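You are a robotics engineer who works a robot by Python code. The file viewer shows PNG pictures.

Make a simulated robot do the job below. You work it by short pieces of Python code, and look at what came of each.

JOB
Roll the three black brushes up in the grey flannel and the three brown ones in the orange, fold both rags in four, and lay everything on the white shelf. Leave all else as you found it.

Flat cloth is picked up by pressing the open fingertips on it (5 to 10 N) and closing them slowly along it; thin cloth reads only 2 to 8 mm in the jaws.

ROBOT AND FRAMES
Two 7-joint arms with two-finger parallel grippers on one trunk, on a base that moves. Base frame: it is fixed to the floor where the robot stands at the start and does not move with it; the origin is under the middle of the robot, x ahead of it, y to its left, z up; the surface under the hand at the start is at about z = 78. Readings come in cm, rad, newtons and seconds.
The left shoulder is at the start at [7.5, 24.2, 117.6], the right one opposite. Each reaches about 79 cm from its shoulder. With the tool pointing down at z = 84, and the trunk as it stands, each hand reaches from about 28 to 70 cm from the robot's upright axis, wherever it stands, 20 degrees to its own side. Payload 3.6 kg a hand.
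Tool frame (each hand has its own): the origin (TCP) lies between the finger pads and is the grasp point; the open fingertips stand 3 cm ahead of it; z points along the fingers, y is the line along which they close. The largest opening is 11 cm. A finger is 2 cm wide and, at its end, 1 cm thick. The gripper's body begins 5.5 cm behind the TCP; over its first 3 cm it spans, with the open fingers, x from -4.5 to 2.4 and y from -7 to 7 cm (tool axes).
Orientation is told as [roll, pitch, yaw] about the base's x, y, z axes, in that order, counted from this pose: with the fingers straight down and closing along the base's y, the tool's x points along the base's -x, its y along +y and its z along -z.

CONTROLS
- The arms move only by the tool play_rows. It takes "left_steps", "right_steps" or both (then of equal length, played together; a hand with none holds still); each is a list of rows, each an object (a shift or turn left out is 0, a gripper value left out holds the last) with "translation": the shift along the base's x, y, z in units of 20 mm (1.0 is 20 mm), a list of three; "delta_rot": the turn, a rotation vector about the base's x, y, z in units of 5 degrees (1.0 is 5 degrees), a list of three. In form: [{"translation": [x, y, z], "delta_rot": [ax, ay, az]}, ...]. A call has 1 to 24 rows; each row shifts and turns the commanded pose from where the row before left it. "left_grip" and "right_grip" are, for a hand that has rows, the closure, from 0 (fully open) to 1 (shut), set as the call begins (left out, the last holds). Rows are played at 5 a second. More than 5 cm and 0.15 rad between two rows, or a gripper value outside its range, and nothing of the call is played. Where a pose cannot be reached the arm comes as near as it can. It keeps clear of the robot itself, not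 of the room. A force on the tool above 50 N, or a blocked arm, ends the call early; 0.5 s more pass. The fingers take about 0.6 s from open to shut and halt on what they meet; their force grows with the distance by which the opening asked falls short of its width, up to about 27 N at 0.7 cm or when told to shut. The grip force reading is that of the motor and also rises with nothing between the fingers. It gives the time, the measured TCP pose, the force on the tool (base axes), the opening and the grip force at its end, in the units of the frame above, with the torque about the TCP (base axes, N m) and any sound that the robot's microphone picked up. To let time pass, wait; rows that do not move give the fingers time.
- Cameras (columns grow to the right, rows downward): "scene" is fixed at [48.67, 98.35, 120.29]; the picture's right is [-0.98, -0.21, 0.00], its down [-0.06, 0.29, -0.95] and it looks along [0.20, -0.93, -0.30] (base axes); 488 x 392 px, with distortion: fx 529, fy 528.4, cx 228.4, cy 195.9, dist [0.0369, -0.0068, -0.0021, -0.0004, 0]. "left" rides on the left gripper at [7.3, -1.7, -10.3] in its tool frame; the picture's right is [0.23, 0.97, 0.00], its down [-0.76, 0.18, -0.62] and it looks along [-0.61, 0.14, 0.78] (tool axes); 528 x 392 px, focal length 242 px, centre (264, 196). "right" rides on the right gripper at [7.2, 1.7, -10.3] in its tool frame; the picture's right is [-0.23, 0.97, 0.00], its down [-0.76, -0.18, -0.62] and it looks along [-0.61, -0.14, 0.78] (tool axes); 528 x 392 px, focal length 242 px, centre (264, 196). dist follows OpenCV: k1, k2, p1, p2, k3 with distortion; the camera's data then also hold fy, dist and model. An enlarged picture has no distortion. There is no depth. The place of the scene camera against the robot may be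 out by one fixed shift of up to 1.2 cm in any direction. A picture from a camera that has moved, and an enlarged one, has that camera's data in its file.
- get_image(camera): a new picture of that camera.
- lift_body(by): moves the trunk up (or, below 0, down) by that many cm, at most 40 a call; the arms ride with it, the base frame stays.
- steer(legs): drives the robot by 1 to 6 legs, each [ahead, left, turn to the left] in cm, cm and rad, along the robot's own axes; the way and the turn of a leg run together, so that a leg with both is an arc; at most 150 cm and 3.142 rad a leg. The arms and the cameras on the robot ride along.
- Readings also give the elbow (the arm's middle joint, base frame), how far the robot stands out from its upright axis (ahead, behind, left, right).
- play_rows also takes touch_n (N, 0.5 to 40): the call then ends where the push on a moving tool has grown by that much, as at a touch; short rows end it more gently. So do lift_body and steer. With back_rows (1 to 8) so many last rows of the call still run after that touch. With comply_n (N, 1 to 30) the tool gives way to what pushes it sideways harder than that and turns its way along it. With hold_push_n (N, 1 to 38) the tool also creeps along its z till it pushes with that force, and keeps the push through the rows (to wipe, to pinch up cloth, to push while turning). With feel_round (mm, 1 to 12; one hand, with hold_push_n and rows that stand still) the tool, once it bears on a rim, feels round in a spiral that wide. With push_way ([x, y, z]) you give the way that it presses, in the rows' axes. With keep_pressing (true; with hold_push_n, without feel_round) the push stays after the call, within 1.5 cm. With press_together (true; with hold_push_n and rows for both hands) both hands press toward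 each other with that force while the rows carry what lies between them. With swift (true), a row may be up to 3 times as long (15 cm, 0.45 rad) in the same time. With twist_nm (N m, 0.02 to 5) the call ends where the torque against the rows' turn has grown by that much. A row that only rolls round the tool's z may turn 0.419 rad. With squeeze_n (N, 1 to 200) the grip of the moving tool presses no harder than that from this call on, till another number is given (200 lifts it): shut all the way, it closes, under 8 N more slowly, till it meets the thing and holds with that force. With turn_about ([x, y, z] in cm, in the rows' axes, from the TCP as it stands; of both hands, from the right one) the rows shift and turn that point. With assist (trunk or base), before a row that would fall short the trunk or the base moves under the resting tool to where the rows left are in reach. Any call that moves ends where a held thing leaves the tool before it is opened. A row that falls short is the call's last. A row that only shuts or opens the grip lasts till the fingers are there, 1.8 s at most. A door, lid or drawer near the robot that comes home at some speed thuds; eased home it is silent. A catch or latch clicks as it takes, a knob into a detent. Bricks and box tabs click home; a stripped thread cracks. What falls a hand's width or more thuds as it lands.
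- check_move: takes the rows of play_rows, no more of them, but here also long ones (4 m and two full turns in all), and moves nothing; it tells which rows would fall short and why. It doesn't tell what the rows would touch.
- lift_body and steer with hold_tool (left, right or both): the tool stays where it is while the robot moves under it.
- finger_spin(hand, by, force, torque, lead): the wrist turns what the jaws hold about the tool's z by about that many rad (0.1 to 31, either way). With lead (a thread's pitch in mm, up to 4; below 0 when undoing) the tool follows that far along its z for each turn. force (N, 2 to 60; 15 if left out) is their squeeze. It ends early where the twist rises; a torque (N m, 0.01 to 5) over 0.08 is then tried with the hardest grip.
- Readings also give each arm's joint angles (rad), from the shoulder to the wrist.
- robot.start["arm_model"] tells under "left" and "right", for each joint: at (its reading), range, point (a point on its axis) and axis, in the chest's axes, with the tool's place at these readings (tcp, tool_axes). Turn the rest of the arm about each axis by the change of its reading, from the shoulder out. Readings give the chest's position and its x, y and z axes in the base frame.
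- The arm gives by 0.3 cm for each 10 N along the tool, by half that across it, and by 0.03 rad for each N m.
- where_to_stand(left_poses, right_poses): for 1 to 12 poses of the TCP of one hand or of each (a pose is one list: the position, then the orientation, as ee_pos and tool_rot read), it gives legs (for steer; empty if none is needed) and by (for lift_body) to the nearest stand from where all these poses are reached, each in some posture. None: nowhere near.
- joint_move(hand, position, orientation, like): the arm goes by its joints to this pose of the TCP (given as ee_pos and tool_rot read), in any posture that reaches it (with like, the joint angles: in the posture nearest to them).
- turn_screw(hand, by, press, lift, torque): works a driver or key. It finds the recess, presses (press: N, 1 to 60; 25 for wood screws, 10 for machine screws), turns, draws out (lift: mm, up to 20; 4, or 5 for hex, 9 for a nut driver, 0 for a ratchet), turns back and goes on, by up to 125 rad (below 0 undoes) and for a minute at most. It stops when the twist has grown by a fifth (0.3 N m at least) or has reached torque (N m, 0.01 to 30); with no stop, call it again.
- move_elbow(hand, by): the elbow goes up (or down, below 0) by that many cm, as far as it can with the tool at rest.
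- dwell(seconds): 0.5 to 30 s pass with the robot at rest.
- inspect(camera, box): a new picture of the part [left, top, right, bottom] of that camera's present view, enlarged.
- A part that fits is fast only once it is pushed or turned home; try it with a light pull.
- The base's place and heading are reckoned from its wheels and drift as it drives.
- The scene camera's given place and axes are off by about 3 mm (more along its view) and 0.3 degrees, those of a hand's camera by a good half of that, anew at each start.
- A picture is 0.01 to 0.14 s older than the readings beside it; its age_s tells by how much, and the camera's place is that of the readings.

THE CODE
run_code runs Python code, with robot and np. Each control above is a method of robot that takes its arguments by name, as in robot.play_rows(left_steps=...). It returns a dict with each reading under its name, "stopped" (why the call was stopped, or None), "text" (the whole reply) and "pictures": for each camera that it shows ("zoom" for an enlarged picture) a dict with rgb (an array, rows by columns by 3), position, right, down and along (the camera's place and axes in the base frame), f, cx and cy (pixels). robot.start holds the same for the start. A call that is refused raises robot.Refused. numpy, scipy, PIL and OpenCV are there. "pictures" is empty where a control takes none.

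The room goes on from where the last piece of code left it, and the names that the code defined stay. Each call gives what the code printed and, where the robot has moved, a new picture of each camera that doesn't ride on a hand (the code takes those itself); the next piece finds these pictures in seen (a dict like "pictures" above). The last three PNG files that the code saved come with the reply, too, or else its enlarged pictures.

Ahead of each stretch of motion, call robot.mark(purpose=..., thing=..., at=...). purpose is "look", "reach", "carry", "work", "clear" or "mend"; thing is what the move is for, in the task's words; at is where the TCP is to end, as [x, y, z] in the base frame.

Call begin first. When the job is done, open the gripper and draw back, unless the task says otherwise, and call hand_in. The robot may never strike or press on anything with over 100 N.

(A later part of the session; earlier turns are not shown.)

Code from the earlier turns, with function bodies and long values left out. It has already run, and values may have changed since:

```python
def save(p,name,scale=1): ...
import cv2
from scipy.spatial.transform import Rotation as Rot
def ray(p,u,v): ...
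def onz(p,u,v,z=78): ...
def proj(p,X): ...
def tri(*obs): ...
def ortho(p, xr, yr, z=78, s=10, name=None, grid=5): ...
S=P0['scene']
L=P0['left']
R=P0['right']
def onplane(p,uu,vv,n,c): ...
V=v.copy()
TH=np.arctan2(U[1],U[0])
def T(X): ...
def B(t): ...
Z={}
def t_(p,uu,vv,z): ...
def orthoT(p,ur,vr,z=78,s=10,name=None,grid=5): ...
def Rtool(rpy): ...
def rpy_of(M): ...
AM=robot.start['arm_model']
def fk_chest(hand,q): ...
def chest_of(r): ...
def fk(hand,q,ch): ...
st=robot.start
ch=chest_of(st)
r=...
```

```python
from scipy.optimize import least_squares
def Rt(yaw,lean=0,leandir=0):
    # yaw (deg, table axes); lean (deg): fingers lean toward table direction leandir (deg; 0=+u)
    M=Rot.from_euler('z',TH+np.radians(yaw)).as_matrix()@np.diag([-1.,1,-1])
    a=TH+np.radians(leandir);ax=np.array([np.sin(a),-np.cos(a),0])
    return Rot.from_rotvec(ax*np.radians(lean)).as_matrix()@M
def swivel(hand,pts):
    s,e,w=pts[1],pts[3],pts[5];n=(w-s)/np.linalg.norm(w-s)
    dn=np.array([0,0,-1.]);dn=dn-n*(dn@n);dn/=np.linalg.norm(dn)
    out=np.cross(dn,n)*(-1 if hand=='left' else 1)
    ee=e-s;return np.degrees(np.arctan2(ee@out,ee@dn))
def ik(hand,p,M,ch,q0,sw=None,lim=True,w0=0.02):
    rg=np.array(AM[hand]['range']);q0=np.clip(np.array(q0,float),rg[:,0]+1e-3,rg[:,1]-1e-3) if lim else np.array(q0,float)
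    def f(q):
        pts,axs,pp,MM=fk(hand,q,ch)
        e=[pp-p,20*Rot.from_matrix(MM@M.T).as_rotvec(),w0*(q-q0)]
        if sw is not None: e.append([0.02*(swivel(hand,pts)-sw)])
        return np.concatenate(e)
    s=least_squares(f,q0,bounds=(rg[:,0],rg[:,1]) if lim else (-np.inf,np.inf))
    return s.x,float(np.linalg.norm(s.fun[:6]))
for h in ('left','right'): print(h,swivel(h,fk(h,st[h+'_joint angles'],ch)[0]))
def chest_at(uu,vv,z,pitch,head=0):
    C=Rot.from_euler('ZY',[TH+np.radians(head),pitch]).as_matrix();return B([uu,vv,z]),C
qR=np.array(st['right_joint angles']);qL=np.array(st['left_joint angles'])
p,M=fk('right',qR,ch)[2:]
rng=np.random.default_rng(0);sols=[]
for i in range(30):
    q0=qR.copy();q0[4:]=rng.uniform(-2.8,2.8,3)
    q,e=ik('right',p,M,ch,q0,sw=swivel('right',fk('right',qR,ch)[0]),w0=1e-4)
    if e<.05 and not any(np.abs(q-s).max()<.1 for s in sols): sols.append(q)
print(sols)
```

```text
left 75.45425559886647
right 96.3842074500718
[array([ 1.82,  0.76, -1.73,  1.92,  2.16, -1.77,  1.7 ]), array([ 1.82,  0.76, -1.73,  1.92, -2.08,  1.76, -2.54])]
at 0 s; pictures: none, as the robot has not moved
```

```python
LAST={}
def rep(r,full=False):
    LAST['r']=r
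    if full: print(r['text']);return
    print('t',r['t'],'stopped:',r['stopped'])
    for h in ('left','right'):
        print(' ',h,'T',T(r[h+'_ee_pos']),'rot',np.degrees(np.array(r[h+'_tool_rot'])-[0,0,TH]),'F',r[h+'_force'],'op',r[h+'_opening'],'gf',r[h+'_finger_force'],'elb',T(r[h+'_elbow']),'q',np.array(r[h+'_joint angles']))
    print('  base',r['robot x, y, heading'],'chest',T(r['chest position']),'pitch',round(-r['chest axes'][0][2],3),'out',r['stands out'])
    ex=[k for k in r if k not in robot.start]
    for k in ex: print('  ',k,':',r[k])
robot.mark(purpose='reach',thing='black brushes',at=[58,-8,87.3])
r=robot.steer(legs=[[11.5,4.6,float(TH-0.003)]]);rep(r,True)
if r['stopped'] is None:
    r=robot.lift_body(by=-10);rep(r)
PA={c:robot.get_image(camera=c)['pictures'][c] for c in ('left','right')}
save(PA['left'],'left.png',2);save(PA['right'],'right.png',2)
```

```text
t: 2.3
left_ee_pos: [61.32, 32.17, 99.27]
left_tool_rot: [0.002, -0.007, 0.11]
left_force: [-0.2, -0.4, 0.0]
left_torque: [0.05, -0.02, 0.0]
left_opening: 11.02
left_finger_force: 0.0
left_joint angles: [1.511, 0.681, -1.243, 1.637, 2.19, -2.208, 1.689]
left_elbow: [39.4, 50.4, 113.0]
right_ee_pos: [59.28, -8.08, 97.3]
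right_tool_rot: [0.0, 0.009, 0.112]
right_force: [-0.5, -0.2, 0.5]
right_torque: [0.04, -0.06, -0.01]
right_opening: 11.02
right_finger_force: 0.0
right_joint angles: [1.82, 0.763, -1.73, 1.92, -2.075, 1.765, -2.536]
right_elbow: [47.98, -34.39, 119.4]
trunk travel left (down, up): [-29.2, 47.1]
robot x, y, heading: [11.68, 5.23, 0.117]
stands out: [58.0, 29.0, 49.0, 50.0]
chest position: [16.76, 5.86, 117.87]
chest axes: [[0.9815, 0.1129, -0.1546], [-0.1142, 0.9935, 0.0004], [0.1537, 0.0173, 0.988]]
t 4.0 stopped: None
  left T [64.6  24.83 89.31] rot [ 0.17 -0.57 -0.26] F [0.3, 0.0, -0.2] op 11.02 gf 0.1 elb [ 47.2   48.02 108.3 ] q [ 1.87  0.79 -1.59  1.82  2.2  -1.91  1.64]
  right T [ 57.86 -14.87  87.37] rot [ 0.    0.4  -0.26] F [-0.3, 0.5, 0.1] op 11.02 gf 0.0 elb [ 46.25 -41.04 110.1 ] q [ 1.97  0.81 -1.77  2.08 -2.06  1.73 -2.42]
  base [11.66, 5.22, 0.117] chest [ 21.06   3.91 107.97] pitch 0.259 out [58.0, 29.0, 51.0, 52.0]
at 4 s; pictures: scene, left.png, right.png
```

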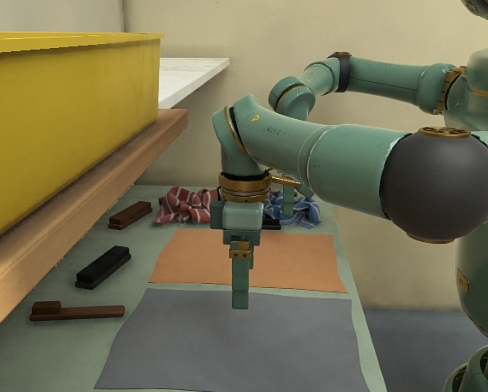

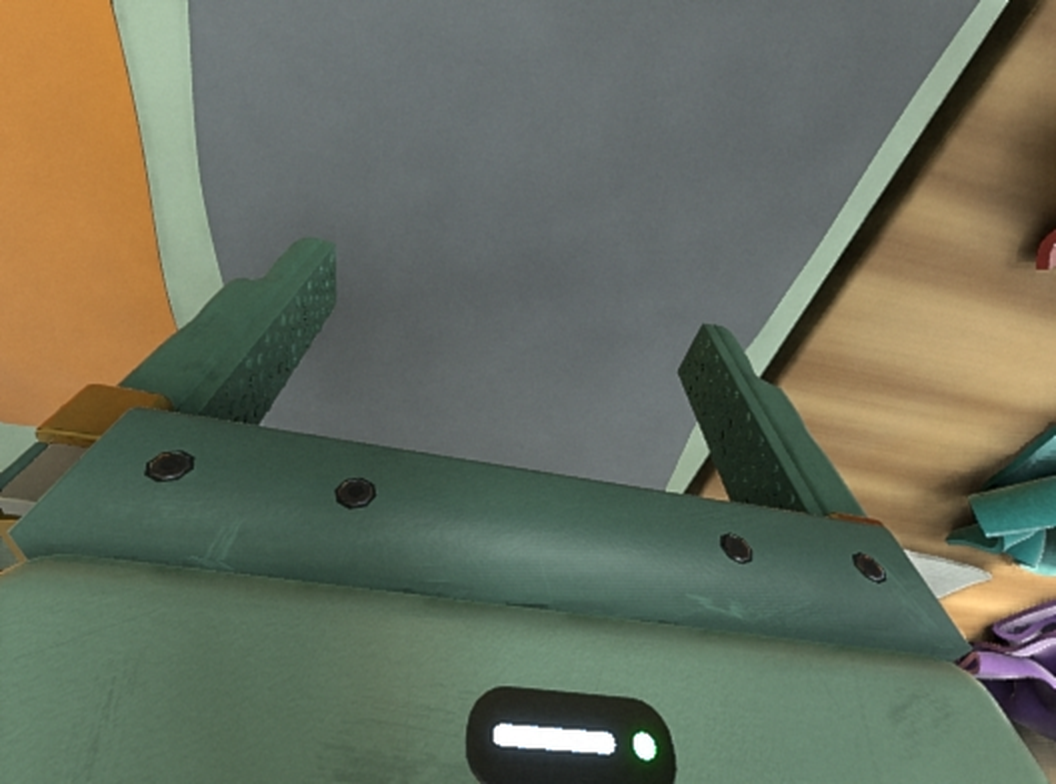

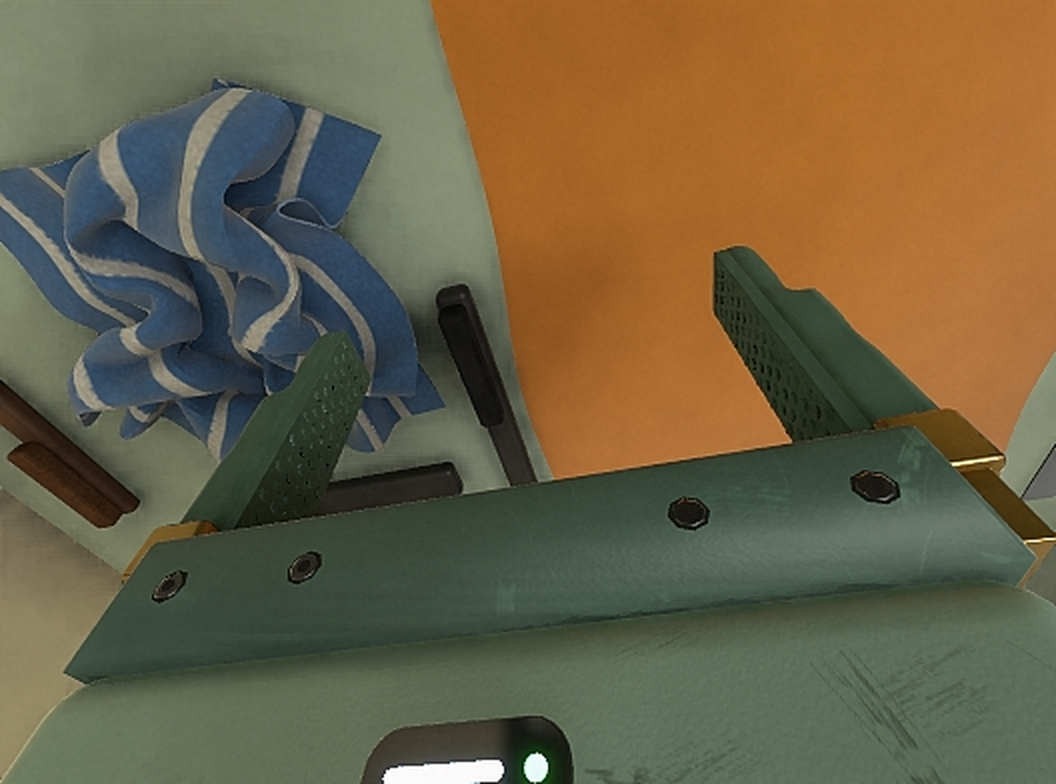

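```python
S1=seen['scene']
for px in [(457,270),(460,305),(467,320),(462,385),(475,360),(445,110),(470,10)]:
    print(px,[T(onplane(S1,px[0],px[1],V,vv)) for vv in (4,14)])
r=robot.inspect(camera='scene',box=[330,200,488,392]);save(r['pictures']['zoom'],'z2.png',1.5)
orthoT(PA['right'],(44,78),(-52,-10),z=78.1,s=22,name='o_r.png')
print('blue near-left corner',T(tri((R,638/2,287/2),(PA['right'],381/2,135/2))[0]))
print('black long near end',T(tri((R,667/2,359/2),(PA['right'],452/2,286/2))[0]))
print('teal tip',T(tri((L,953/2,497/2),(PA['left'],947/2,538/2))[0]), 'white',T(tri((L,995/2,522/2),(PA['left'],992/2,576/2))[0]))
orthoT(PA['right'],(44,78),(-52,-10),z=80.4,s=22,name='o_r2.png')
```

```text
(457, 270) [array([28.59,  4.  , 80.13]), array([32.13, 14.  , 84.69])]
(460, 305) [array([27.25,  4.  , 73.37]), array([30.95, 14.  , 78.7 ])]
(467, 320) [array([25.71,  4.  , 70.46]), array([29.58, 14.  , 76.12])]
(462, 385) [array([24.9 ,  4.  , 56.84]), array([28.86, 14.  , 64.05])]
(475, 360) [array([23.31,  4.  , 62.35]), array([27.45, 14.  , 68.93])]
(445, 110) [array([ 33.91,   4.  , 107.85]), array([ 36.85,  14.  , 109.27])]
(470, 10) [array([ 32.21,   4.  , 122.75]), array([ 35.34,  14.  , 122.47])]
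blue near-left corner [ 52.96 -19.29  77.61]
black long near end [ 59.17 -18.53  78.05]
teal tip [78.26 56.55 80.87] white [81.31 62.98 80.97]
at 4 s; pictures: z2.png, o_r.png, o_r2.png
```

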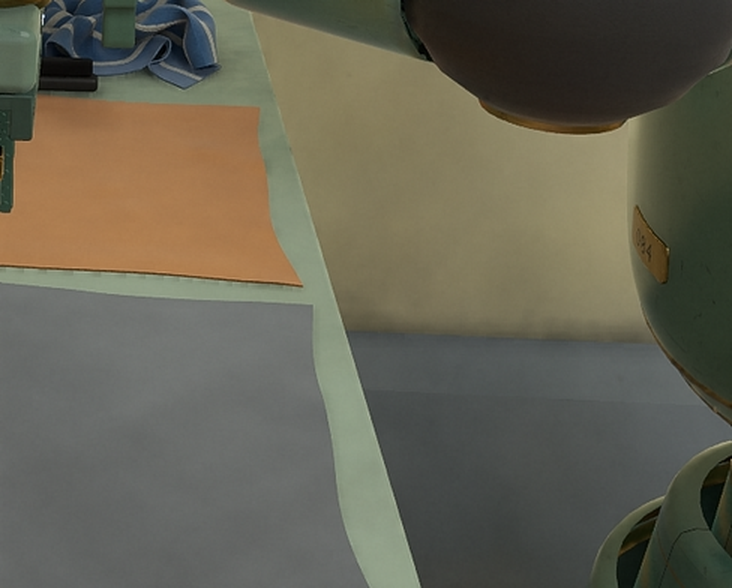

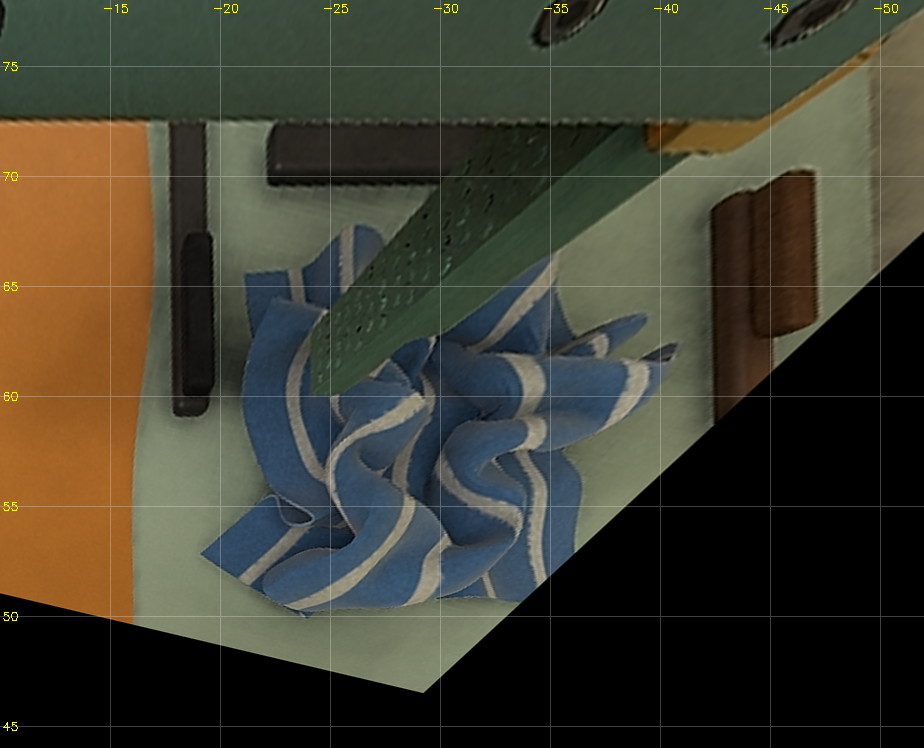

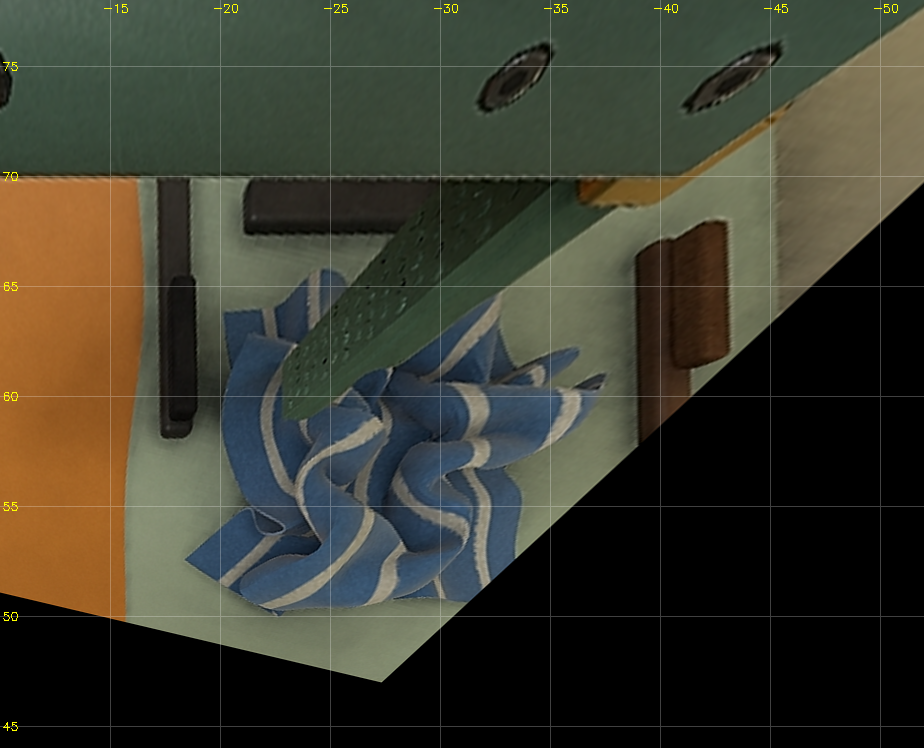

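```python
from scipy.interpolate import PchipInterpolator
from scipy.spatial.transform import Slerp
def cur(h):
    r=LAST['r'];return np.array(r[h+'_ee_pos'],float),Rtool(r[h+'_tool_rot'])
def path(h,wps,n=None,step=3.2,rstep=0.135,ease=True,start=None):
    # wps: list of (T position, rotation matrix or None); returns a sampler and rows needed
    p0,M0=start if start is not None else cur(h)
    Ps=[p0];Ms=[M0]
    for w in wps:
        Ps.append(B(w[0]));Ms.append(Ms[-1] if (len(w)<2 or w[1] is None) else w[1])
    Ps=np.array(Ps);Rs=Rot.from_matrix(np.array(Ms))
    d=[max(np.linalg.norm(Ps[i+1]-Ps[i])/step,(Rs[i+1]*Rs[i].inv()).magnitude()/rstep,0.3) for i in range(len(wps))]
    s=np.concatenate([[0],np.cumsum(d)]);tot=s[-1]
    fp=PchipInterpolator(s,Ps) if len(Ps)>2 else (lambda x:Ps[0]+np.outer(x/tot,Ps[1]-Ps[0]))
    fr=Slerp(s,Rs)
    def sample(n):
        w=np.ones(n)
        if ease and n>=4: w[0]=w[-1]=0.5
        x=np.clip(np.concatenate([[0],np.cumsum(w)])/w.sum()*tot,0,tot)
        return fp(x),fr(x)
    return sample,int(np.ceil(tot))+(1 if ease else 0)
def rows_of(P,Rr):
    return [{'translation':((P[i+1]-P[i])/2).tolist(),'delta_rot':((Rr[i+1]*Rr[i].inv()).as_rotvec()/np.radians(5)).tolist()} for i in range(len(P)-1)]
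SH_U,SH_Z0,SH_Z1,WALL=73.5,111.3,113.0,-55
def clear_of(h,pts,p,M):
    # least distance of arm spheres to shelf slab, wall
    sp=[(pts[3],6.5),(pts[5],5.0)]+[(pts[3]+(pts[5]-pts[3])*k,5.3) for k in (.25,.5,.75)]+[(pts[5]+(p-pts[5])*k,4.5) for k in (.25,.5)]+[(p+M@np.array([7.3,0,-10.3]),3.5)]+[(p+M@np.array([-1,y,-7]),3) for y in (-4.5,4.5)]
    ds=99;dw=99
    for c,rad in sp:
        t=T(c);e=SH_U if t[1]<39 else 68.5
        du=max(e-t[0],0);dz=max(SH_Z0-t[2],t[2]-(SH_Z1 if t[1]<34 else 121),0)
        ds=min(ds,np.hypot(du,dz)-rad);dw=min(dw,t[1]-WALL-rad)
    return ds,dw
def sim(h,P,Rr,ch=None,q=None,verbose=False):
    ch=ch or chest_of(LAST['r']);q=np.array(LAST['r'][h+'_joint angles']) if q is None else q
    out=[]
    for p,M in zip(P,Rr.as_matrix()):
        q,e=ik(h,p,M,ch,q);pts=fk(h,q,ch)[0];ds,dw=clear_of(h,pts,p,M);out.append((e,ds,dw))
        if verbose: print(T(p),q,'elb',T(pts[3]),'sw %.0f e %.2f shelf %.1f wall %.1f'%(swivel(h,pts),e,ds,dw))
    out=np.array(out);print(h,'sim: err %.2f shelf %.1f wall %.1f'%(out[:,0].max(),out[:,1].min(),out[:,2].min()),'end q',q,'elb',T(pts[3]),'sw %.0f'%swivel(h,pts))
    return q
def go(left=None,right=None,lg=None,rg=None,n=None,step=3.2,rstep=0.135,dry=False,ease=True,check=True,quiet=False,**kw):
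    sm={};N=0
    for h,w in (('left',left),('right',right)):
        if w is not None: sm[h],k=path(h,w,step=step,rstep=rstep,ease=ease);N=max(N,k)
    N=n or N
    while True:
        tr={h:sm[h](N) for h in sm};rows={h:rows_of(*tr[h]) for h in sm}
        if all(np.linalg.norm(x['translation'])*2<4.9 and np.linalg.norm(x['delta_rot'])*np.radians(5)<0.148 for h in rows for x in rows[h]): break
        N+=1
    chunks=np.array_split(np.arange(N),int(np.ceil(N/24)))
    if dry:
        print('rows',N)
        for h in sm: sim(h,*tr[h],verbose=(dry==2))
    if dry or check:
        k=int(np.ceil(N/24));idx=list(range(0,N,k))+[N]
        c=robot.check_move(**{h+'_steps':rows_of(tr[h][0][idx],tr[h][1][idx]) for h in sm})
        if dry or 'short' in c['text'].replace('no row','') and 'would fall short' in c['text']: print('check:',c['text'])
        if dry or 'would fall short' in c['text']: return None
    for ck in chunks:
        a={h+'_steps':[rows[h][i] for i in ck] for h in sm}
        if lg is not None: a['left_grip']=float(lg)
        if rg is not None: a['right_grip']=float(rg)
        r=robot.play_rows(**a,**kw);LAST['r']=r
        if r['stopped']: break
    if not quiet or r['stopped']: rep(r)
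    return r
def G(op): return float(np.clip(1-op/11.0,0,1))
def mark(purpose,thing,t): robot.mark(purpose=purpose,thing=thing,at=[round(float(x),1) for x in B(t)])
def pic(c): return robot.get_image(camera=c)['pictures'][c]
print('red heap',T(tri((L,972/2,318/2),(PA['left'],1040/2,266/2))[0]))
go(left=[([62,44,89],Rt(-90))],right=[([66,-22,86.5],Rt(-55)),([70.9,-29.5,85],Rt(-90))],dry=True)
```

```text
red heap [60.9  45.85 80.63]
rows 13
left sim: err 0.00 shelf 1.8 wall 72.3 end q [ 1.59  1.23 -1.26  1.79  2.21 -2.06 -0.33] elb [ 36.03  56.47 105.24] sw 83
right sim: err 0.00 shelf 2.7 wall 6.1 end q [ 1.82  0.87 -1.67  1.44 -2.11  1.76 -1.55] elb [ 45.13 -42.33 107.03] sw 95
check: every row is in reach
at 4 s; pictures: scene
```

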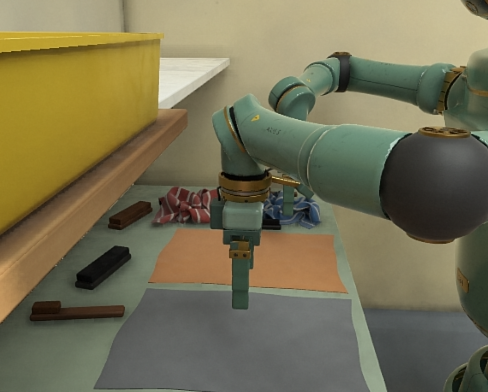

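```python
mark('reach','black brush',[70.9,-29.5,85])
go(left=[([60,43,88.5],Rt(-90))],right=[([66,-22,86.5],Rt(-55)),([70.9,-29.5,85],Rt(-90))],rg=G(4.2),lg=G(5.5))
PR=pic('right');PL=pic('left');save(PR,'right.png',2);save(PL,'left.png',2)
orthoT(PR,(58,86),(-48,-18),z=79.1,s=28,name='o_r.png')
```

```text
t 7.2 stopped: None
  left T [60.06 43.05 88.4 ] rot [ -0.11   0.11 -89.98] F [0.4, -0.2, 0.1] op 5.47 gf 0.1 elb [ 34.76  57.04 105.3 ] q [ 1.58  1.27 -1.27  1.89  2.2  -2.03 -0.29]
  right T [ 70.97 -29.51  84.92] rot [ -0.23   0.17 -89.75] F [-0.2, -0.2, -0.1] op 4.22 gf 0.1 elb [ 45.19 -42.34 107.01] q [ 1.83  0.87 -1.67  1.44 -2.1   1.76 -1.56]
  base [11.67, 5.22, 0.117] chest [ 21.18   3.94 107.95] pitch 0.261 out [65.0, 29.0, 60.0, 53.0]
   left joints allow a turn about the tool's z of : [2.793, -3.316]
   right joints allow a turn about the tool's z of : [4.887, -1.396]
at 7 s; pictures: scene, right.png, left.png, o_r.png
```

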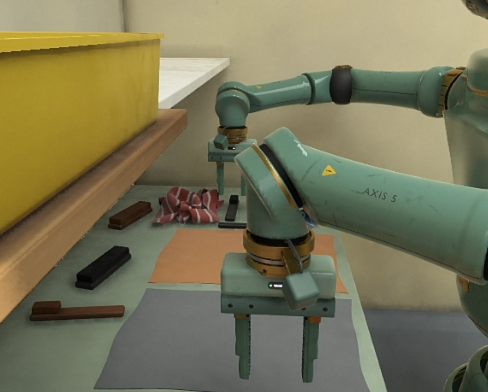

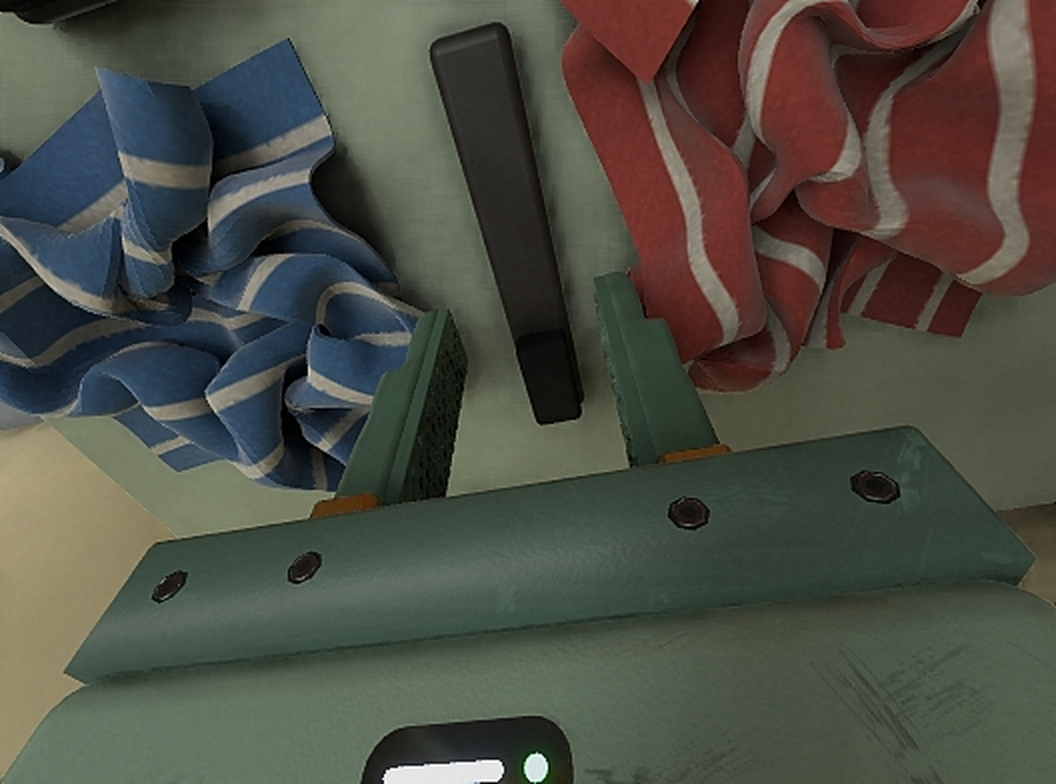

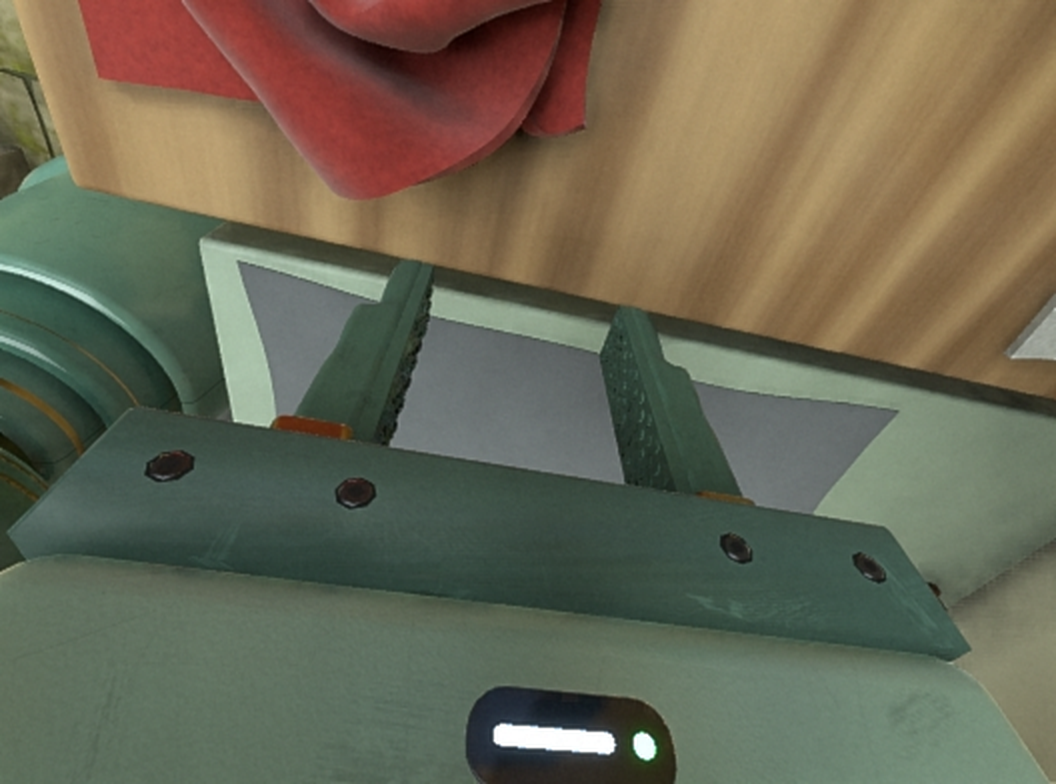

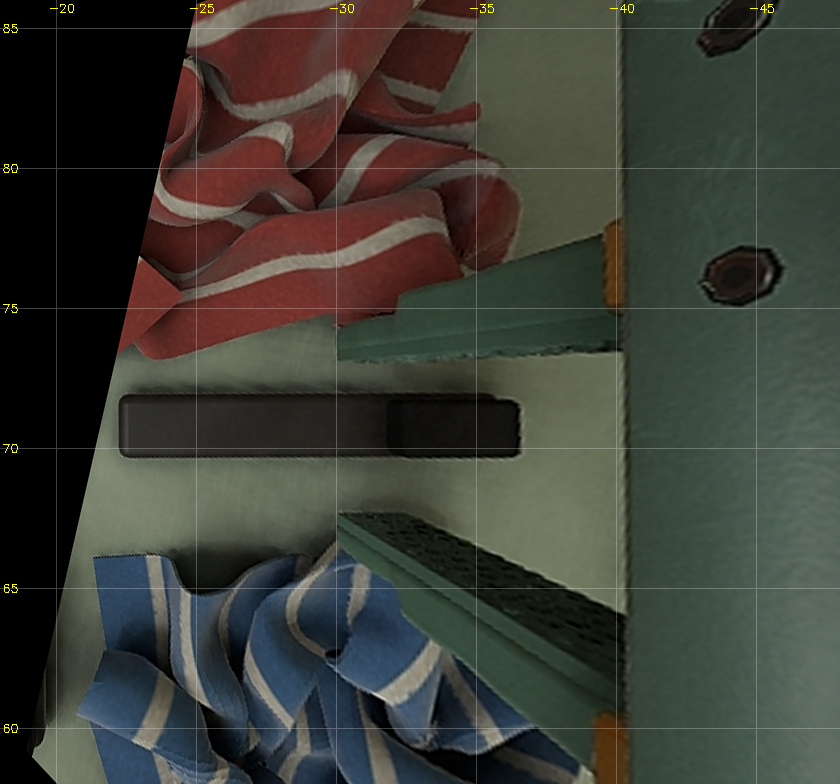

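```python
for px in [(20,190),(70,160),(0,205),(220,400)]:
    print(px,[T(onz(PL,px[0]/2,px[1]/2,z)) for z in (10,30)])
print('bench corner',T(onz(PL,72/2,183/2,77)),'table corner',T(onz(PL,200/2,238/2,78)),'grey corners',T(onz(PL,238/2,261/2,78.1)),T(onz(PL,898/2,409/2,78.1)))
mark('reach','black brush',[70.8,-29.6,81.2])
go(right=[([70.8,-29.6,82],Rt(-90))],n=3,quiet=True)
go(right=[([70.8,-29.6,80.5],Rt(-90))],n=5,touch_n=2.5,ease=False)
```

```text
(20, 190) [array([-22.76,   5.4 ,  10.  ]), array([-4.46, 15.54, 30.  ])]
(70, 160) [array([-12.53,  12.81,  10.  ]), array([ 3.46, 21.28, 30.  ])]
(0, 205) [array([-27.29,   1.69,  10.  ]), array([-7.97, 12.66, 30.  ])]
(220, 400) [array([  3.99, -37.33,  10.  ]), array([ 16.25, -17.56,  30.  ])]
bench corner [40.81 40.18 77.  ] table corner [46.26 39.4  78.  ] grey corners [47.78 38.73 78.1 ] [82.43 37.97 78.1 ]
t 10.1 stopped: None
  left T [60.07 43.04 88.4 ] rot [ -0.11   0.11 -89.98] F [0.2, -0.2, 0.1] op 5.47 gf 0.1 elb [ 34.76  57.04 105.3 ] q [ 1.58  1.27 -1.27  1.89  2.2  -2.03 -0.28]
  right T [ 70.78 -29.56  80.55] rot [  0.11  -0.06 -90.21] F [0.1, 0.1, 0.0] op 4.22 gf 0.0 elb [ 45.22 -42.23 104.91] q [ 1.73  0.87 -1.67  1.43 -2.12  1.66 -1.5 ]
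  base [11.67, 5.22, 0.117] chest [ 21.19   3.93 107.95] pitch 0.261 out [65.0, 29.0, 60.0, 53.0]
   right joints allow a turn about the tool's z of : [4.887, -1.571]
at 10 s; pictures: scene
```

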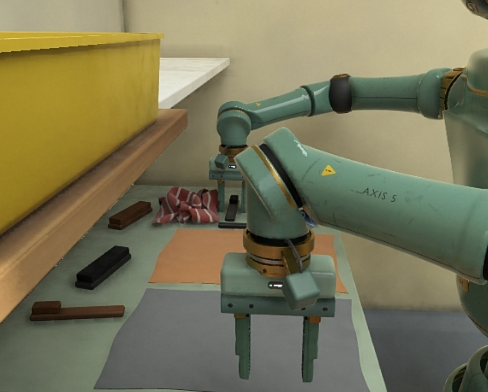

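```python
PR2=pic('right');save(PR2,'right.png',2)
def match_tri(p1,p2,mask=None,n=400):
    g1=cv2.cvtColor(p1['rgb'],cv2.COLOR_RGB2GRAY);g2=cv2.cvtColor(p2['rgb'],cv2.COLOR_RGB2GRAY)
    sift=cv2.SIFT_create(contrastThreshold=0.015)
    k1,d1=sift.detectAndCompute(g1,mask);k2,d2=sift.detectAndCompute(g2,None)
    out=[]
    for m,mm in cv2.BFMatcher().knnMatch(d1,d2,k=2):
        if m.distance<0.75*mm.distance:
            a=k1[m.queryIdx].pt;b=k2[m.trainIdx].pt
            if np.hypot(a[0]-b[0],a[1]-b[1])<2: continue
            X,e=tri((p1,*a),(p2,*b))
            if e[0]<0.15: out.append(np.r_[T(X),a,e[0]])
    return np.array(out)
print('blue far-left corner',T(tri((PR,290/2,38/2),(PA['right'],445/2,406/2))[0]),tri((PR,290/2,38/2),(PA['right'],445/2,406/2))[1])
print(match_tri(PR,PR2))
```

```text
blue far-left corner [ 65.71 -21.23  77.91] [0.06, 0.06]
[[ 60.25 -25.15  80.95  78.03 122.76   0.02]
 [ 58.67 -27.07  80.6   80.8  153.05   0.06]
 [ 61.81 -23.47  80.77  83.49  87.43   0.02]
 [ 62.15 -23.52  80.14  95.46  84.17   0.02]
 [ 57.9  -28.33  78.64  98.75 157.42   0.1 ]
 [ 61.11 -24.51  79.16  99.6   99.91   0.02]
 [ 61.31 -25.09  79.84 102.4  111.67   0.02]
 [ 61.26 -25.64  79.88 106.67 120.26   0.02]
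 [ 58.64 -30.78  81.23 108.62 199.81   0.01]
 [ 62.51 -23.09  78.63 109.23  68.64   0.01]
 [ 61.15 -26.    79.81 109.31 125.6    0.04]
 [ 62.42 -24.38  80.03 109.52  97.41   0.03]
 [ 61.44 -26.81  80.25 116.86 138.32   0.  ]
 [ 63.01 -24.37  79.98 118.45  94.66   0.02]
 [ 62.75 -25.1   80.18 120.19 108.52   0.02]
 [ 59.63 -30.89  81.18 121.66 198.28   0.02]
 [ 63.25 -24.77  80.15 124.64 101.29   0.02]
 [ 59.97 -30.89  80.86 127.69 194.93   0.02]
 [ 60.29 -30.52  80.44 131.09 186.96   0.01]
 [ 62.29 -26.89  79.83 131.86 134.29   0.02]
 [ 63.61 -23.47  77.96 133.39  69.18   0.02]
 [ 62.84 -25.92  79.45 133.45 116.43   0.  ]
 [ 63.75 -23.46  77.76 136.63  67.91   0.03]
 [ 63.89 -23.95  78.21 139.74  77.01   0.02]
 [ 59.88 -31.36  78.91 139.87 184.83   0.01]
 [ 64.11 -23.38  77.72 141.24  65.07   0.03]
 [ 64.71 -23.27  77.75 148.68  61.07   0.03]
 [ 60.77 -31.37  79.25 148.77 185.66   0.04]
 [ 60.55 -32.35  79.98 149.16 200.9    0.05]
 [ 61.29 -31.6   80.12 151.77 193.09   0.02]
 [ 61.   -31.53  79.22 152.55 186.55   0.05]
 [ 64.96 -24.    78.06 156.13  73.27   0.03]
 [ 61.96 -31.2   80.25 156.25 188.49   0.  ]
 [ 65.27 -23.59  77.91 158.25  64.71   0.02]
 [ 65.27 -23.59  77.91 158.25  64.71   0.02]
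 [ 63.   -29.21  79.45 160.   158.74   0.02]
 [ 63.   -29.21  79.45 160.   158.74   0.02]
 [ 63.   -29.21  79.45 160.   158.74   0.02]
 [ 62.06 -31.9   80.46 160.99 196.98   0.01]
 [ 62.83 -29.77  79.39 161.49 165.07   0.  ]
 [ 65.21 -23.96  77.39 162.81  69.45   0.03]
 [ 65.66 -24.91  79.07 167.55  89.32   0.01]
 [ 63.5  -29.73  79.05 170.76 160.58   0.  ]
 [ 63.95 -29.03  78.39 174.64 147.43   0.01]
 [ 63.43 -31.75  79.01 182.17 182.01   0.08]
 [ 64.94 -30.64  78.39 195.78 163.1    0.08]
 [ 70.7  -23.53  77.41 239.75  39.92   0.01]
 [ 74.28 -23.98  78.38 299.73  35.26   0.03]
 [ 74.28 -23.98  78.38 299.73  35.26   0.03]
 [ 75.56 -24.66  77.51 320.1   41.21   0.04]
 [ 76.51 -28.51  79.08 343.56 107.38   0.03]
 [ 76.69 -27.25  78.85 345.19  85.72   0.02]
 [ 76.79 -27.58  78.96 347.33  91.38   0.03]
 [ 76.41 -30.45  81.8  354.06 152.86   0.01]
 [ 76.7  -29.01  80.84 354.18 124.17   0.02]
 [ 76.54 -30.39  81.54 355.08 149.71   0.01]
 [ 78.45 -30.62  80.78 381.73 141.53   0.02]
 [ 78.65 -28.22  81.46 392.63 108.59   0.07]
 [ 79.71 -30.17  80.51 401.26 129.34   0.02]
 [ 80.85 -30.8   79.19 408.97 126.81   0.04]
 [ 80.68 -32.72  80.85 414.05 163.08   0.02]
 [ 79.27 -26.71  82.33 416.58  81.16   0.03]
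 [ 79.31 -26.87  82.38 417.54  84.13   0.02]
 [ 79.51 -26.55  82.3  422.29  76.11   0.02]
 [ 85.73 -35.64  77.68 454.85 161.6    0.03]
 [ 86.38 -34.18  77.62 467.85 144.07   0.03]]
at 10 s; pictures: right.png
```

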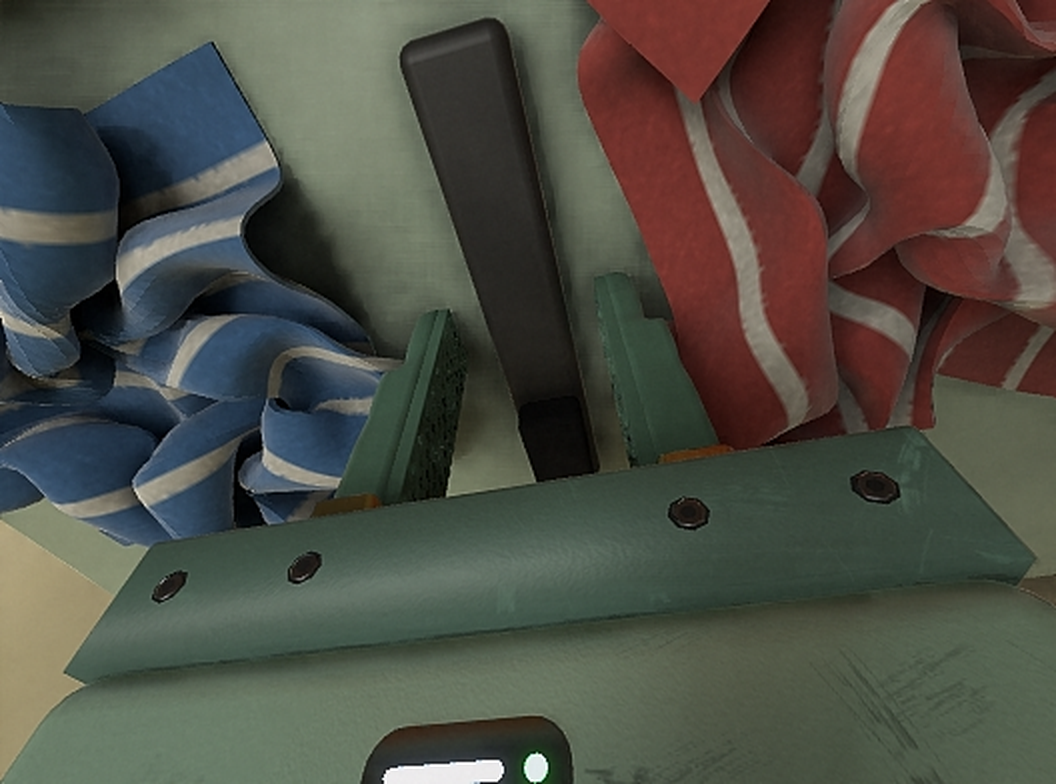

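```python
p,M=cur('right')
for y in (-2.11,2.11): print(proj(PR2,p+M@np.array([1,y,3]))*2,proj(PR2,p+M@np.array([-1,y,3]))*2)
r=robot.play_rows(right_steps=[{'translation':[0,0,0.03]}],right_grip=1.0,squeeze_n=18);rep(r)
r=robot.dwell(seconds=0.5) if r['right_opening']>2.6 else r
rep(r)
W=[([70.6,-29,85.3],None),([68,-15,86],None),([63,12,85],None),([62.2,22.6,82.3],Rt(-90))]
go(right=W,dry=True)
```

```text
[[455.38 300.68]] [[474.49 353.73]]
[[592.6  271.51]] [[601.62 328.87]]
t 11.5 stopped: None
  left T [60.06 43.04 88.41] rot [ -0.11   0.11 -89.98] F [0.3, -0.1, 0.2] op 5.47 gf 0.0 elb [ 34.76  57.04 105.3 ] q [ 1.58  1.27 -1.27  1.89  2.2  -2.03 -0.28]
  right T [ 70.79 -29.59  80.63] rot [  0.23  -0.06 -90.21] F [0.0, -0.1, 0.9] op 2.31 gf 15.6 elb [ 45.22 -42.23 104.91] q [ 1.74  0.87 -1.67  1.43 -2.12  1.66 -1.5 ]
  base [11.67, 5.22, 0.117] chest [ 21.18   3.95 107.95] pitch 0.261 out [65.0, 29.0, 60.0, 53.0]
   right joints allow a turn about the tool's z of : [4.887, -1.571]
t 11.5 stopped: None
  left T [60.06 43.04 88.41] rot [ -0.11   0.11 -89.98] F [0.3, -0.1, 0.2] op 5.47 gf 0.0 elb [ 34.76  57.04 105.3 ] q [ 1.58  1.27 -1.27  1.89  2.2  -2.03 -0.28]
  right T [ 70.79 -29.59  80.63] rot [  0.23  -0.06 -90.21] F [0.0, -0.1, 0.9] op 2.31 gf 15.6 elb [ 45.22 -42.23 104.91] q [ 1.74  0.87 -1.67  1.43 -2.12  1.66 -1.5 ]
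  base [11.67, 5.22, 0.117] chest [ 21.18   3.95 107.95] pitch 0.261 out [65.0, 29.0, 60.0, 53.0]
   right joints allow a turn about the tool's z of : [4.887, -1.571]
rows 19
right sim: err 1.12 shelf 2.5 wall 6.0 end q [ 1.68 -0.4  -1.57  0.87 -2.28  1.79 -0.86] elb [ 50.28  -5.41 103.14] sw 83
check: right hand would fall short: row 19 (row 19: joint 2 at its end (1 is at the shoulder); short by 1.6 cm and 0.0 rad; the last pose is in reach with the trunk moved by -10.0 cm; with assist the robot looks for a place from which the rows are in reach)
at 11 s; pictures: scene
```

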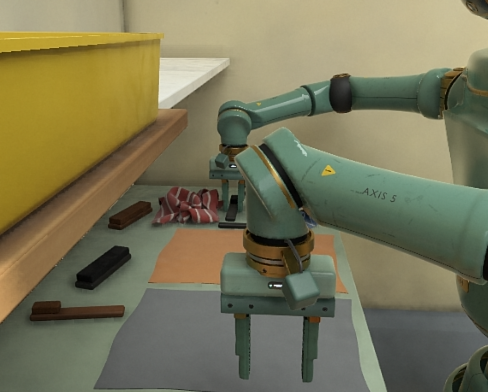

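```python
def base_T():
    x,y,hd=LAST['r']['robot x, y, heading'];t=T([x,y,0]);return t[0],t[1],np.degrees(hd-TH)
def leg_to(uu,vv,head):
    x,y,hd=LAST['r']['robot x, y, heading'];d=B([uu,vv,0])[:2]-[x,y];turn=TH+np.radians(head)-hd
    a=hd+turn/2;k=(turn/2)/np.sin(turn/2) if abs(turn)>1e-6 else 1
    return [float(k*(d[0]*np.cos(a)+d[1]*np.sin(a))),float(k*(-d[0]*np.sin(a)+d[1]*np.cos(a))),float(turn)]
mark('carry','black brush',[62.2,22.6,80.7])
r=go(right=[([70.6,-29,85.3],None),([68,-15,85.5],None),([64,9,84.5],Rt(-90))])
if not r['stopped']:
    r=robot.lift_body(by=-6,hold_tool='both');rep(r)
    S2=pic('scene')
    save(S2,'scene.png',2)
```

```text
t 14.9 stopped: None
  left T [60.08 43.03 88.4 ] rot [ -0.11   0.11 -89.98] F [0.1, -0.3, -0.1] op 5.47 gf 0.0 elb [ 34.84  57.03 105.29] q [ 1.58  1.27 -1.27  1.89  2.2  -2.03 -0.28]
  right T [64.03  8.98 84.51] rot [  0.23  -0.17 -89.69] F [-0.2, 0.1, -0.1] op 2.31 gf 15.0 elb [ 54.14 -18.21 105.2 ] q [ 1.77  0.02 -1.61  1.35 -2.21  1.84 -0.83]
  base [11.67, 5.22, 0.117] chest [ 21.21   3.94 107.9 ] pitch 0.261 out [58.0, 29.0, 60.0, 30.0]
   right joints allow a turn about the tool's z of : [4.189, -2.269]
t 16.6 stopped: None
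  left T [60.04 43.05 88.43] rot [  0.     0.17 -89.98] F [-0.1, 0.0, -0.3] op 5.47 gf 0.1 elb [ 35.94  57.71 101.1 ] q [ 1.79  1.33 -1.23  1.98  2.44 -2.24 -0.11]
  right T [63.98  9.02 84.58] rot [  0.23  -0.17 -89.81] F [-0.1, -0.1, -0.2] op 2.31 gf 15.8 elb [ 56.88 -18.94 102.29] q [ 1.94  0.05 -1.53  1.48 -2.2   1.98 -0.8 ]
  base [11.67, 5.22, 0.117] chest [ 23.83   3.94 101.96] pitch 0.335 out [58.0, 29.0, 61.0, 30.0]
at 17 s; pictures: scene, scene.png
```

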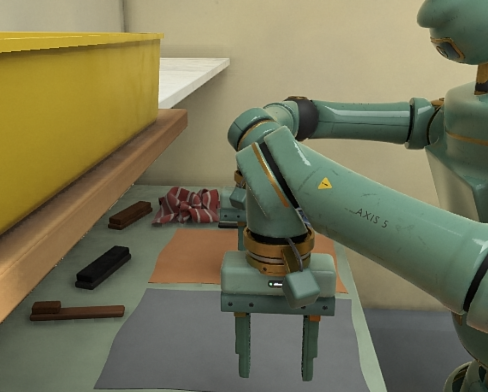

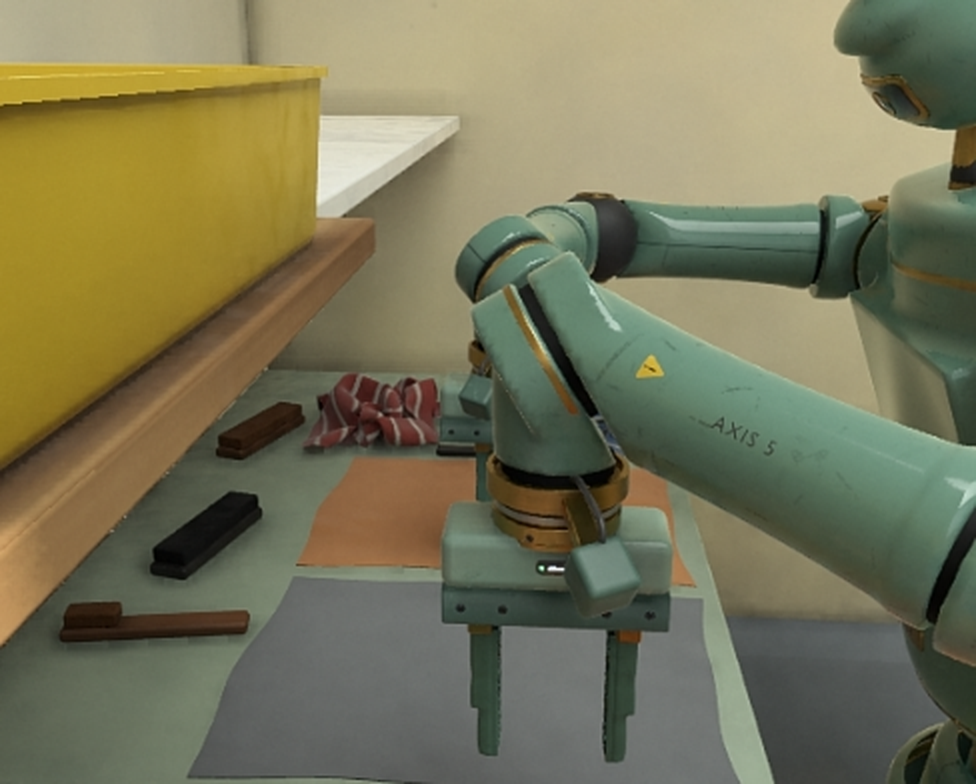

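```python
def ch_for(uu,vv,head,dz=0):
    a=np.radians(head);off=11.6-0.43*dz
    return chest_at(uu+off*np.cos(a),vv+off*np.sin(a),102+dz,0.342-0.0125*dz,head)
def chain(h,ch,items,q=None,start=None):
    q=np.array(LAST['r'][h+'_joint angles']) if q is None else q
    start=start or cur(h)
    q,e=ik(h,start[0],start[1],ch,q)
    for nm,wps in items:
        sm,k=path(h,wps,start=start,step=5,rstep=0.25);P,Rr=sm(k);print(nm,end=': ');q=sim(h,P,Rr,ch,q);start=(P[-1],Rr[-1].as_matrix())
    return q,start
chB=ch_for(21,5,13)
chain('right',chB,[('place short',[([62.2,22.6,80.7],Rt(-90))]),('black big',[([75,12,84.5],None),([90.8,6.8,84.5],Rt(-103)),([90.8,6.8,82],None)]),('place big',[([88,8,85],None),([59.3,25.5,85],Rt(-90)),([59.3,25.5,82],None)]),
 ('black long',[([60,20,86],None),([63,-18.6,85],Rt(-180)),([63,-18.6,82],None)]),('place long',[([63,-15,85],None),([62.2,25,86],Rt(-90)),([62.2,25,83.2],None)]),
 ('brown big',[([66,15,86],None),([85,-10,85],None),([93.8,-20,84.5],Rt(-106)),([93.8,-20,82],None)]),('place',[([93,-12,84.5],None),([59.3,-3,85],Rt(-90)),([59.3,-3,82],None)]),
 ('brown long',[([60,-10,86],None),([65,-43.6,86],Rt(-180)),([65,-43.6,82],None)]),('place',[([65,-42,87],None),([62.2,-3,86],Rt(-270)),([62.2,-3,83.2],None)])])
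chain('left',chB,[('brown short',[([70,30,86],Rt(-45,10)),([88,21.8,84],Rt(9.6,20,9.6)),([89,22,80.6],None)]),('place',[([85,20,84],None),([62.2,-3,84],Rt(-90,20,-90)),([62.2,-3,80.6],None)])]);
```

```text
place short: right sim: err 0.00 shelf 4.9 wall 29.6 end q [ 1.8  -0.01 -1.51  1.68 -2.34  2.01 -0.33] elb [69.01 -5.48 98.03] sw 83
black big: right sim: err 0.00 shelf 2.8 wall 31.3 end q [ 1.9   0.28 -1.55  0.96 -2.21  1.91 -1.05] elb [ 70.83 -14.15 100.99] sw 89
place big: right sim: err 0.00 shelf 2.3 wall 32.9 end q [ 1.82 -0.12 -1.5   1.62 -2.34  2.04 -0.28] elb [67.72 -2.11 98.78] sw 83
black long: right sim: err 0.54 shelf 4.5 wall 3.8 end q [ 2.08  1.52 -1.76  2.51 -2.17  1.89  0.62] elb [ 50.92 -44.72 101.59] sw 91
place long: right sim: err 0.45 shelf -1.2 wall 3.8 end q [ 2.08 -0.09 -1.71  1.58 -1.91  1.7  -0.22] elb [ 67.87  -3.1  106.23] sw 103
brown big: right sim: err 0.00 shelf -2.0 wall 16.8 end q [ 2.11  0.8  -1.98  1.08 -1.83  1.69 -1.34] elb [ 66.99 -30.18 104.95] sw 107
place: right sim: err 0.56 shelf -0.1 wall 15.3 end q [ 2.01  0.82 -1.69  2.51 -2.11  1.8  -0.22] elb [ 66.94 -30.58 103.38] sw 95
brown long: right sim: err 2.10 shelf 4.1 wall 1.7 end q [ 2.24  2.01 -1.78  1.98 -2.39  2.11 -0.52] elb [ 36.43 -46.45  97.32] sw 81
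place: right sim: err 0.12 shelf 3.0 wall 1.8 end q [ 2.04  0.86 -1.67  2.45 -2.09  1.82  2.81] elb [ 66.3  -31.6  103.95] sw 94
brown short: left sim: err 0.00 shelf 2.5 wall 69.1 end q [ 1.81  0.07 -1.49  1.03  1.66 -1.63  1.41] elb [59.19 37.95 98.54] sw 84
place: left sim: err 0.00 shelf 4.5 wall 50.2 end q [ 1.62 -0.12 -1.42  1.71  1.84 -1.72  0.51] elb [58.87 31.75 93.1 ] sw 71
at 17 s; pictures: none, as the robot has not moved
```

```python
lg=leg_to(19.5,5,13);print(lg)
r=robot.steer(legs=[lg],hold_tool='both');rep(r);print(base_T())
if not r['stopped']:
    r=go(right=[([62.2,22.6,82.6],Rt(-90))])
PR=pic('right');PL=pic('left');save(PR,'right.png',2)
orthoT(PR,(44,86),(0,44),z=77.7,s=20,name='o_r.png');orthoT(PL,(44,86),(0,44),z=77.7,s=20,name='o_l.png');
```

```text
[7.404025528931261, 0.3360747158112106, 0.22636336742307317]
t 19.2 stopped: None
  left T [59.96 43.25 88.33] rot [ -0.29   0.29 -89.98] F [-0.3, 0.2, -0.6] op 5.47 gf 0.1 elb [ 38.24  61.07 100.88] q [ 1.84  1.07 -1.28  2.09  2.47 -2.25  0.04]
  right T [63.96  9.15 84.51] rot [ -0.11  -0.34 -89.75] F [-0.1, -0.1, -0.1] op 2.31 gf 15.4 elb [ 69.14 -19.16 101.  ] q [ 1.89  0.44 -1.47  2.07 -2.23  2.04 -0.41]
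  base [18.3, 7.35, 0.344] chest [ 30.83   7.88 101.92] pitch 0.335 out [54.0, 31.0, 57.0, 41.0]
(np.float64(19.030141411654377), np.float64(5.1736078178034735), np.float64(13.036476359758444))
t 21.0 stopped: None
  left T [59.94 43.24 88.34] rot [ -0.29   0.29 -89.98] F [-0.3, 0.2, -0.2] op 5.47 gf 0.0 elb [ 38.24  61.07 100.88] q [ 1.84  1.07 -1.28  2.09  2.47 -2.25  0.04]
  right T [62.17 22.61 82.62] rot [ -0.11   0.   -90.38] F [-0.2, -0.3, -0.1] op 2.31 gf 15.8 elb [ 67.89  -5.73 100.29] q [ 1.88  0.01 -1.52  1.66 -2.25  1.98 -0.35]
  base [18.29, 7.34, 0.344] chest [ 30.81   7.86 101.92] pitch 0.335 out [54.0, 31.0, 57.0, 30.0]
   right joints allow a turn about the tool's z of : [3.665, -2.793]
at 21 s; pictures: scene, right.png, o_r.png, o_l.png
```

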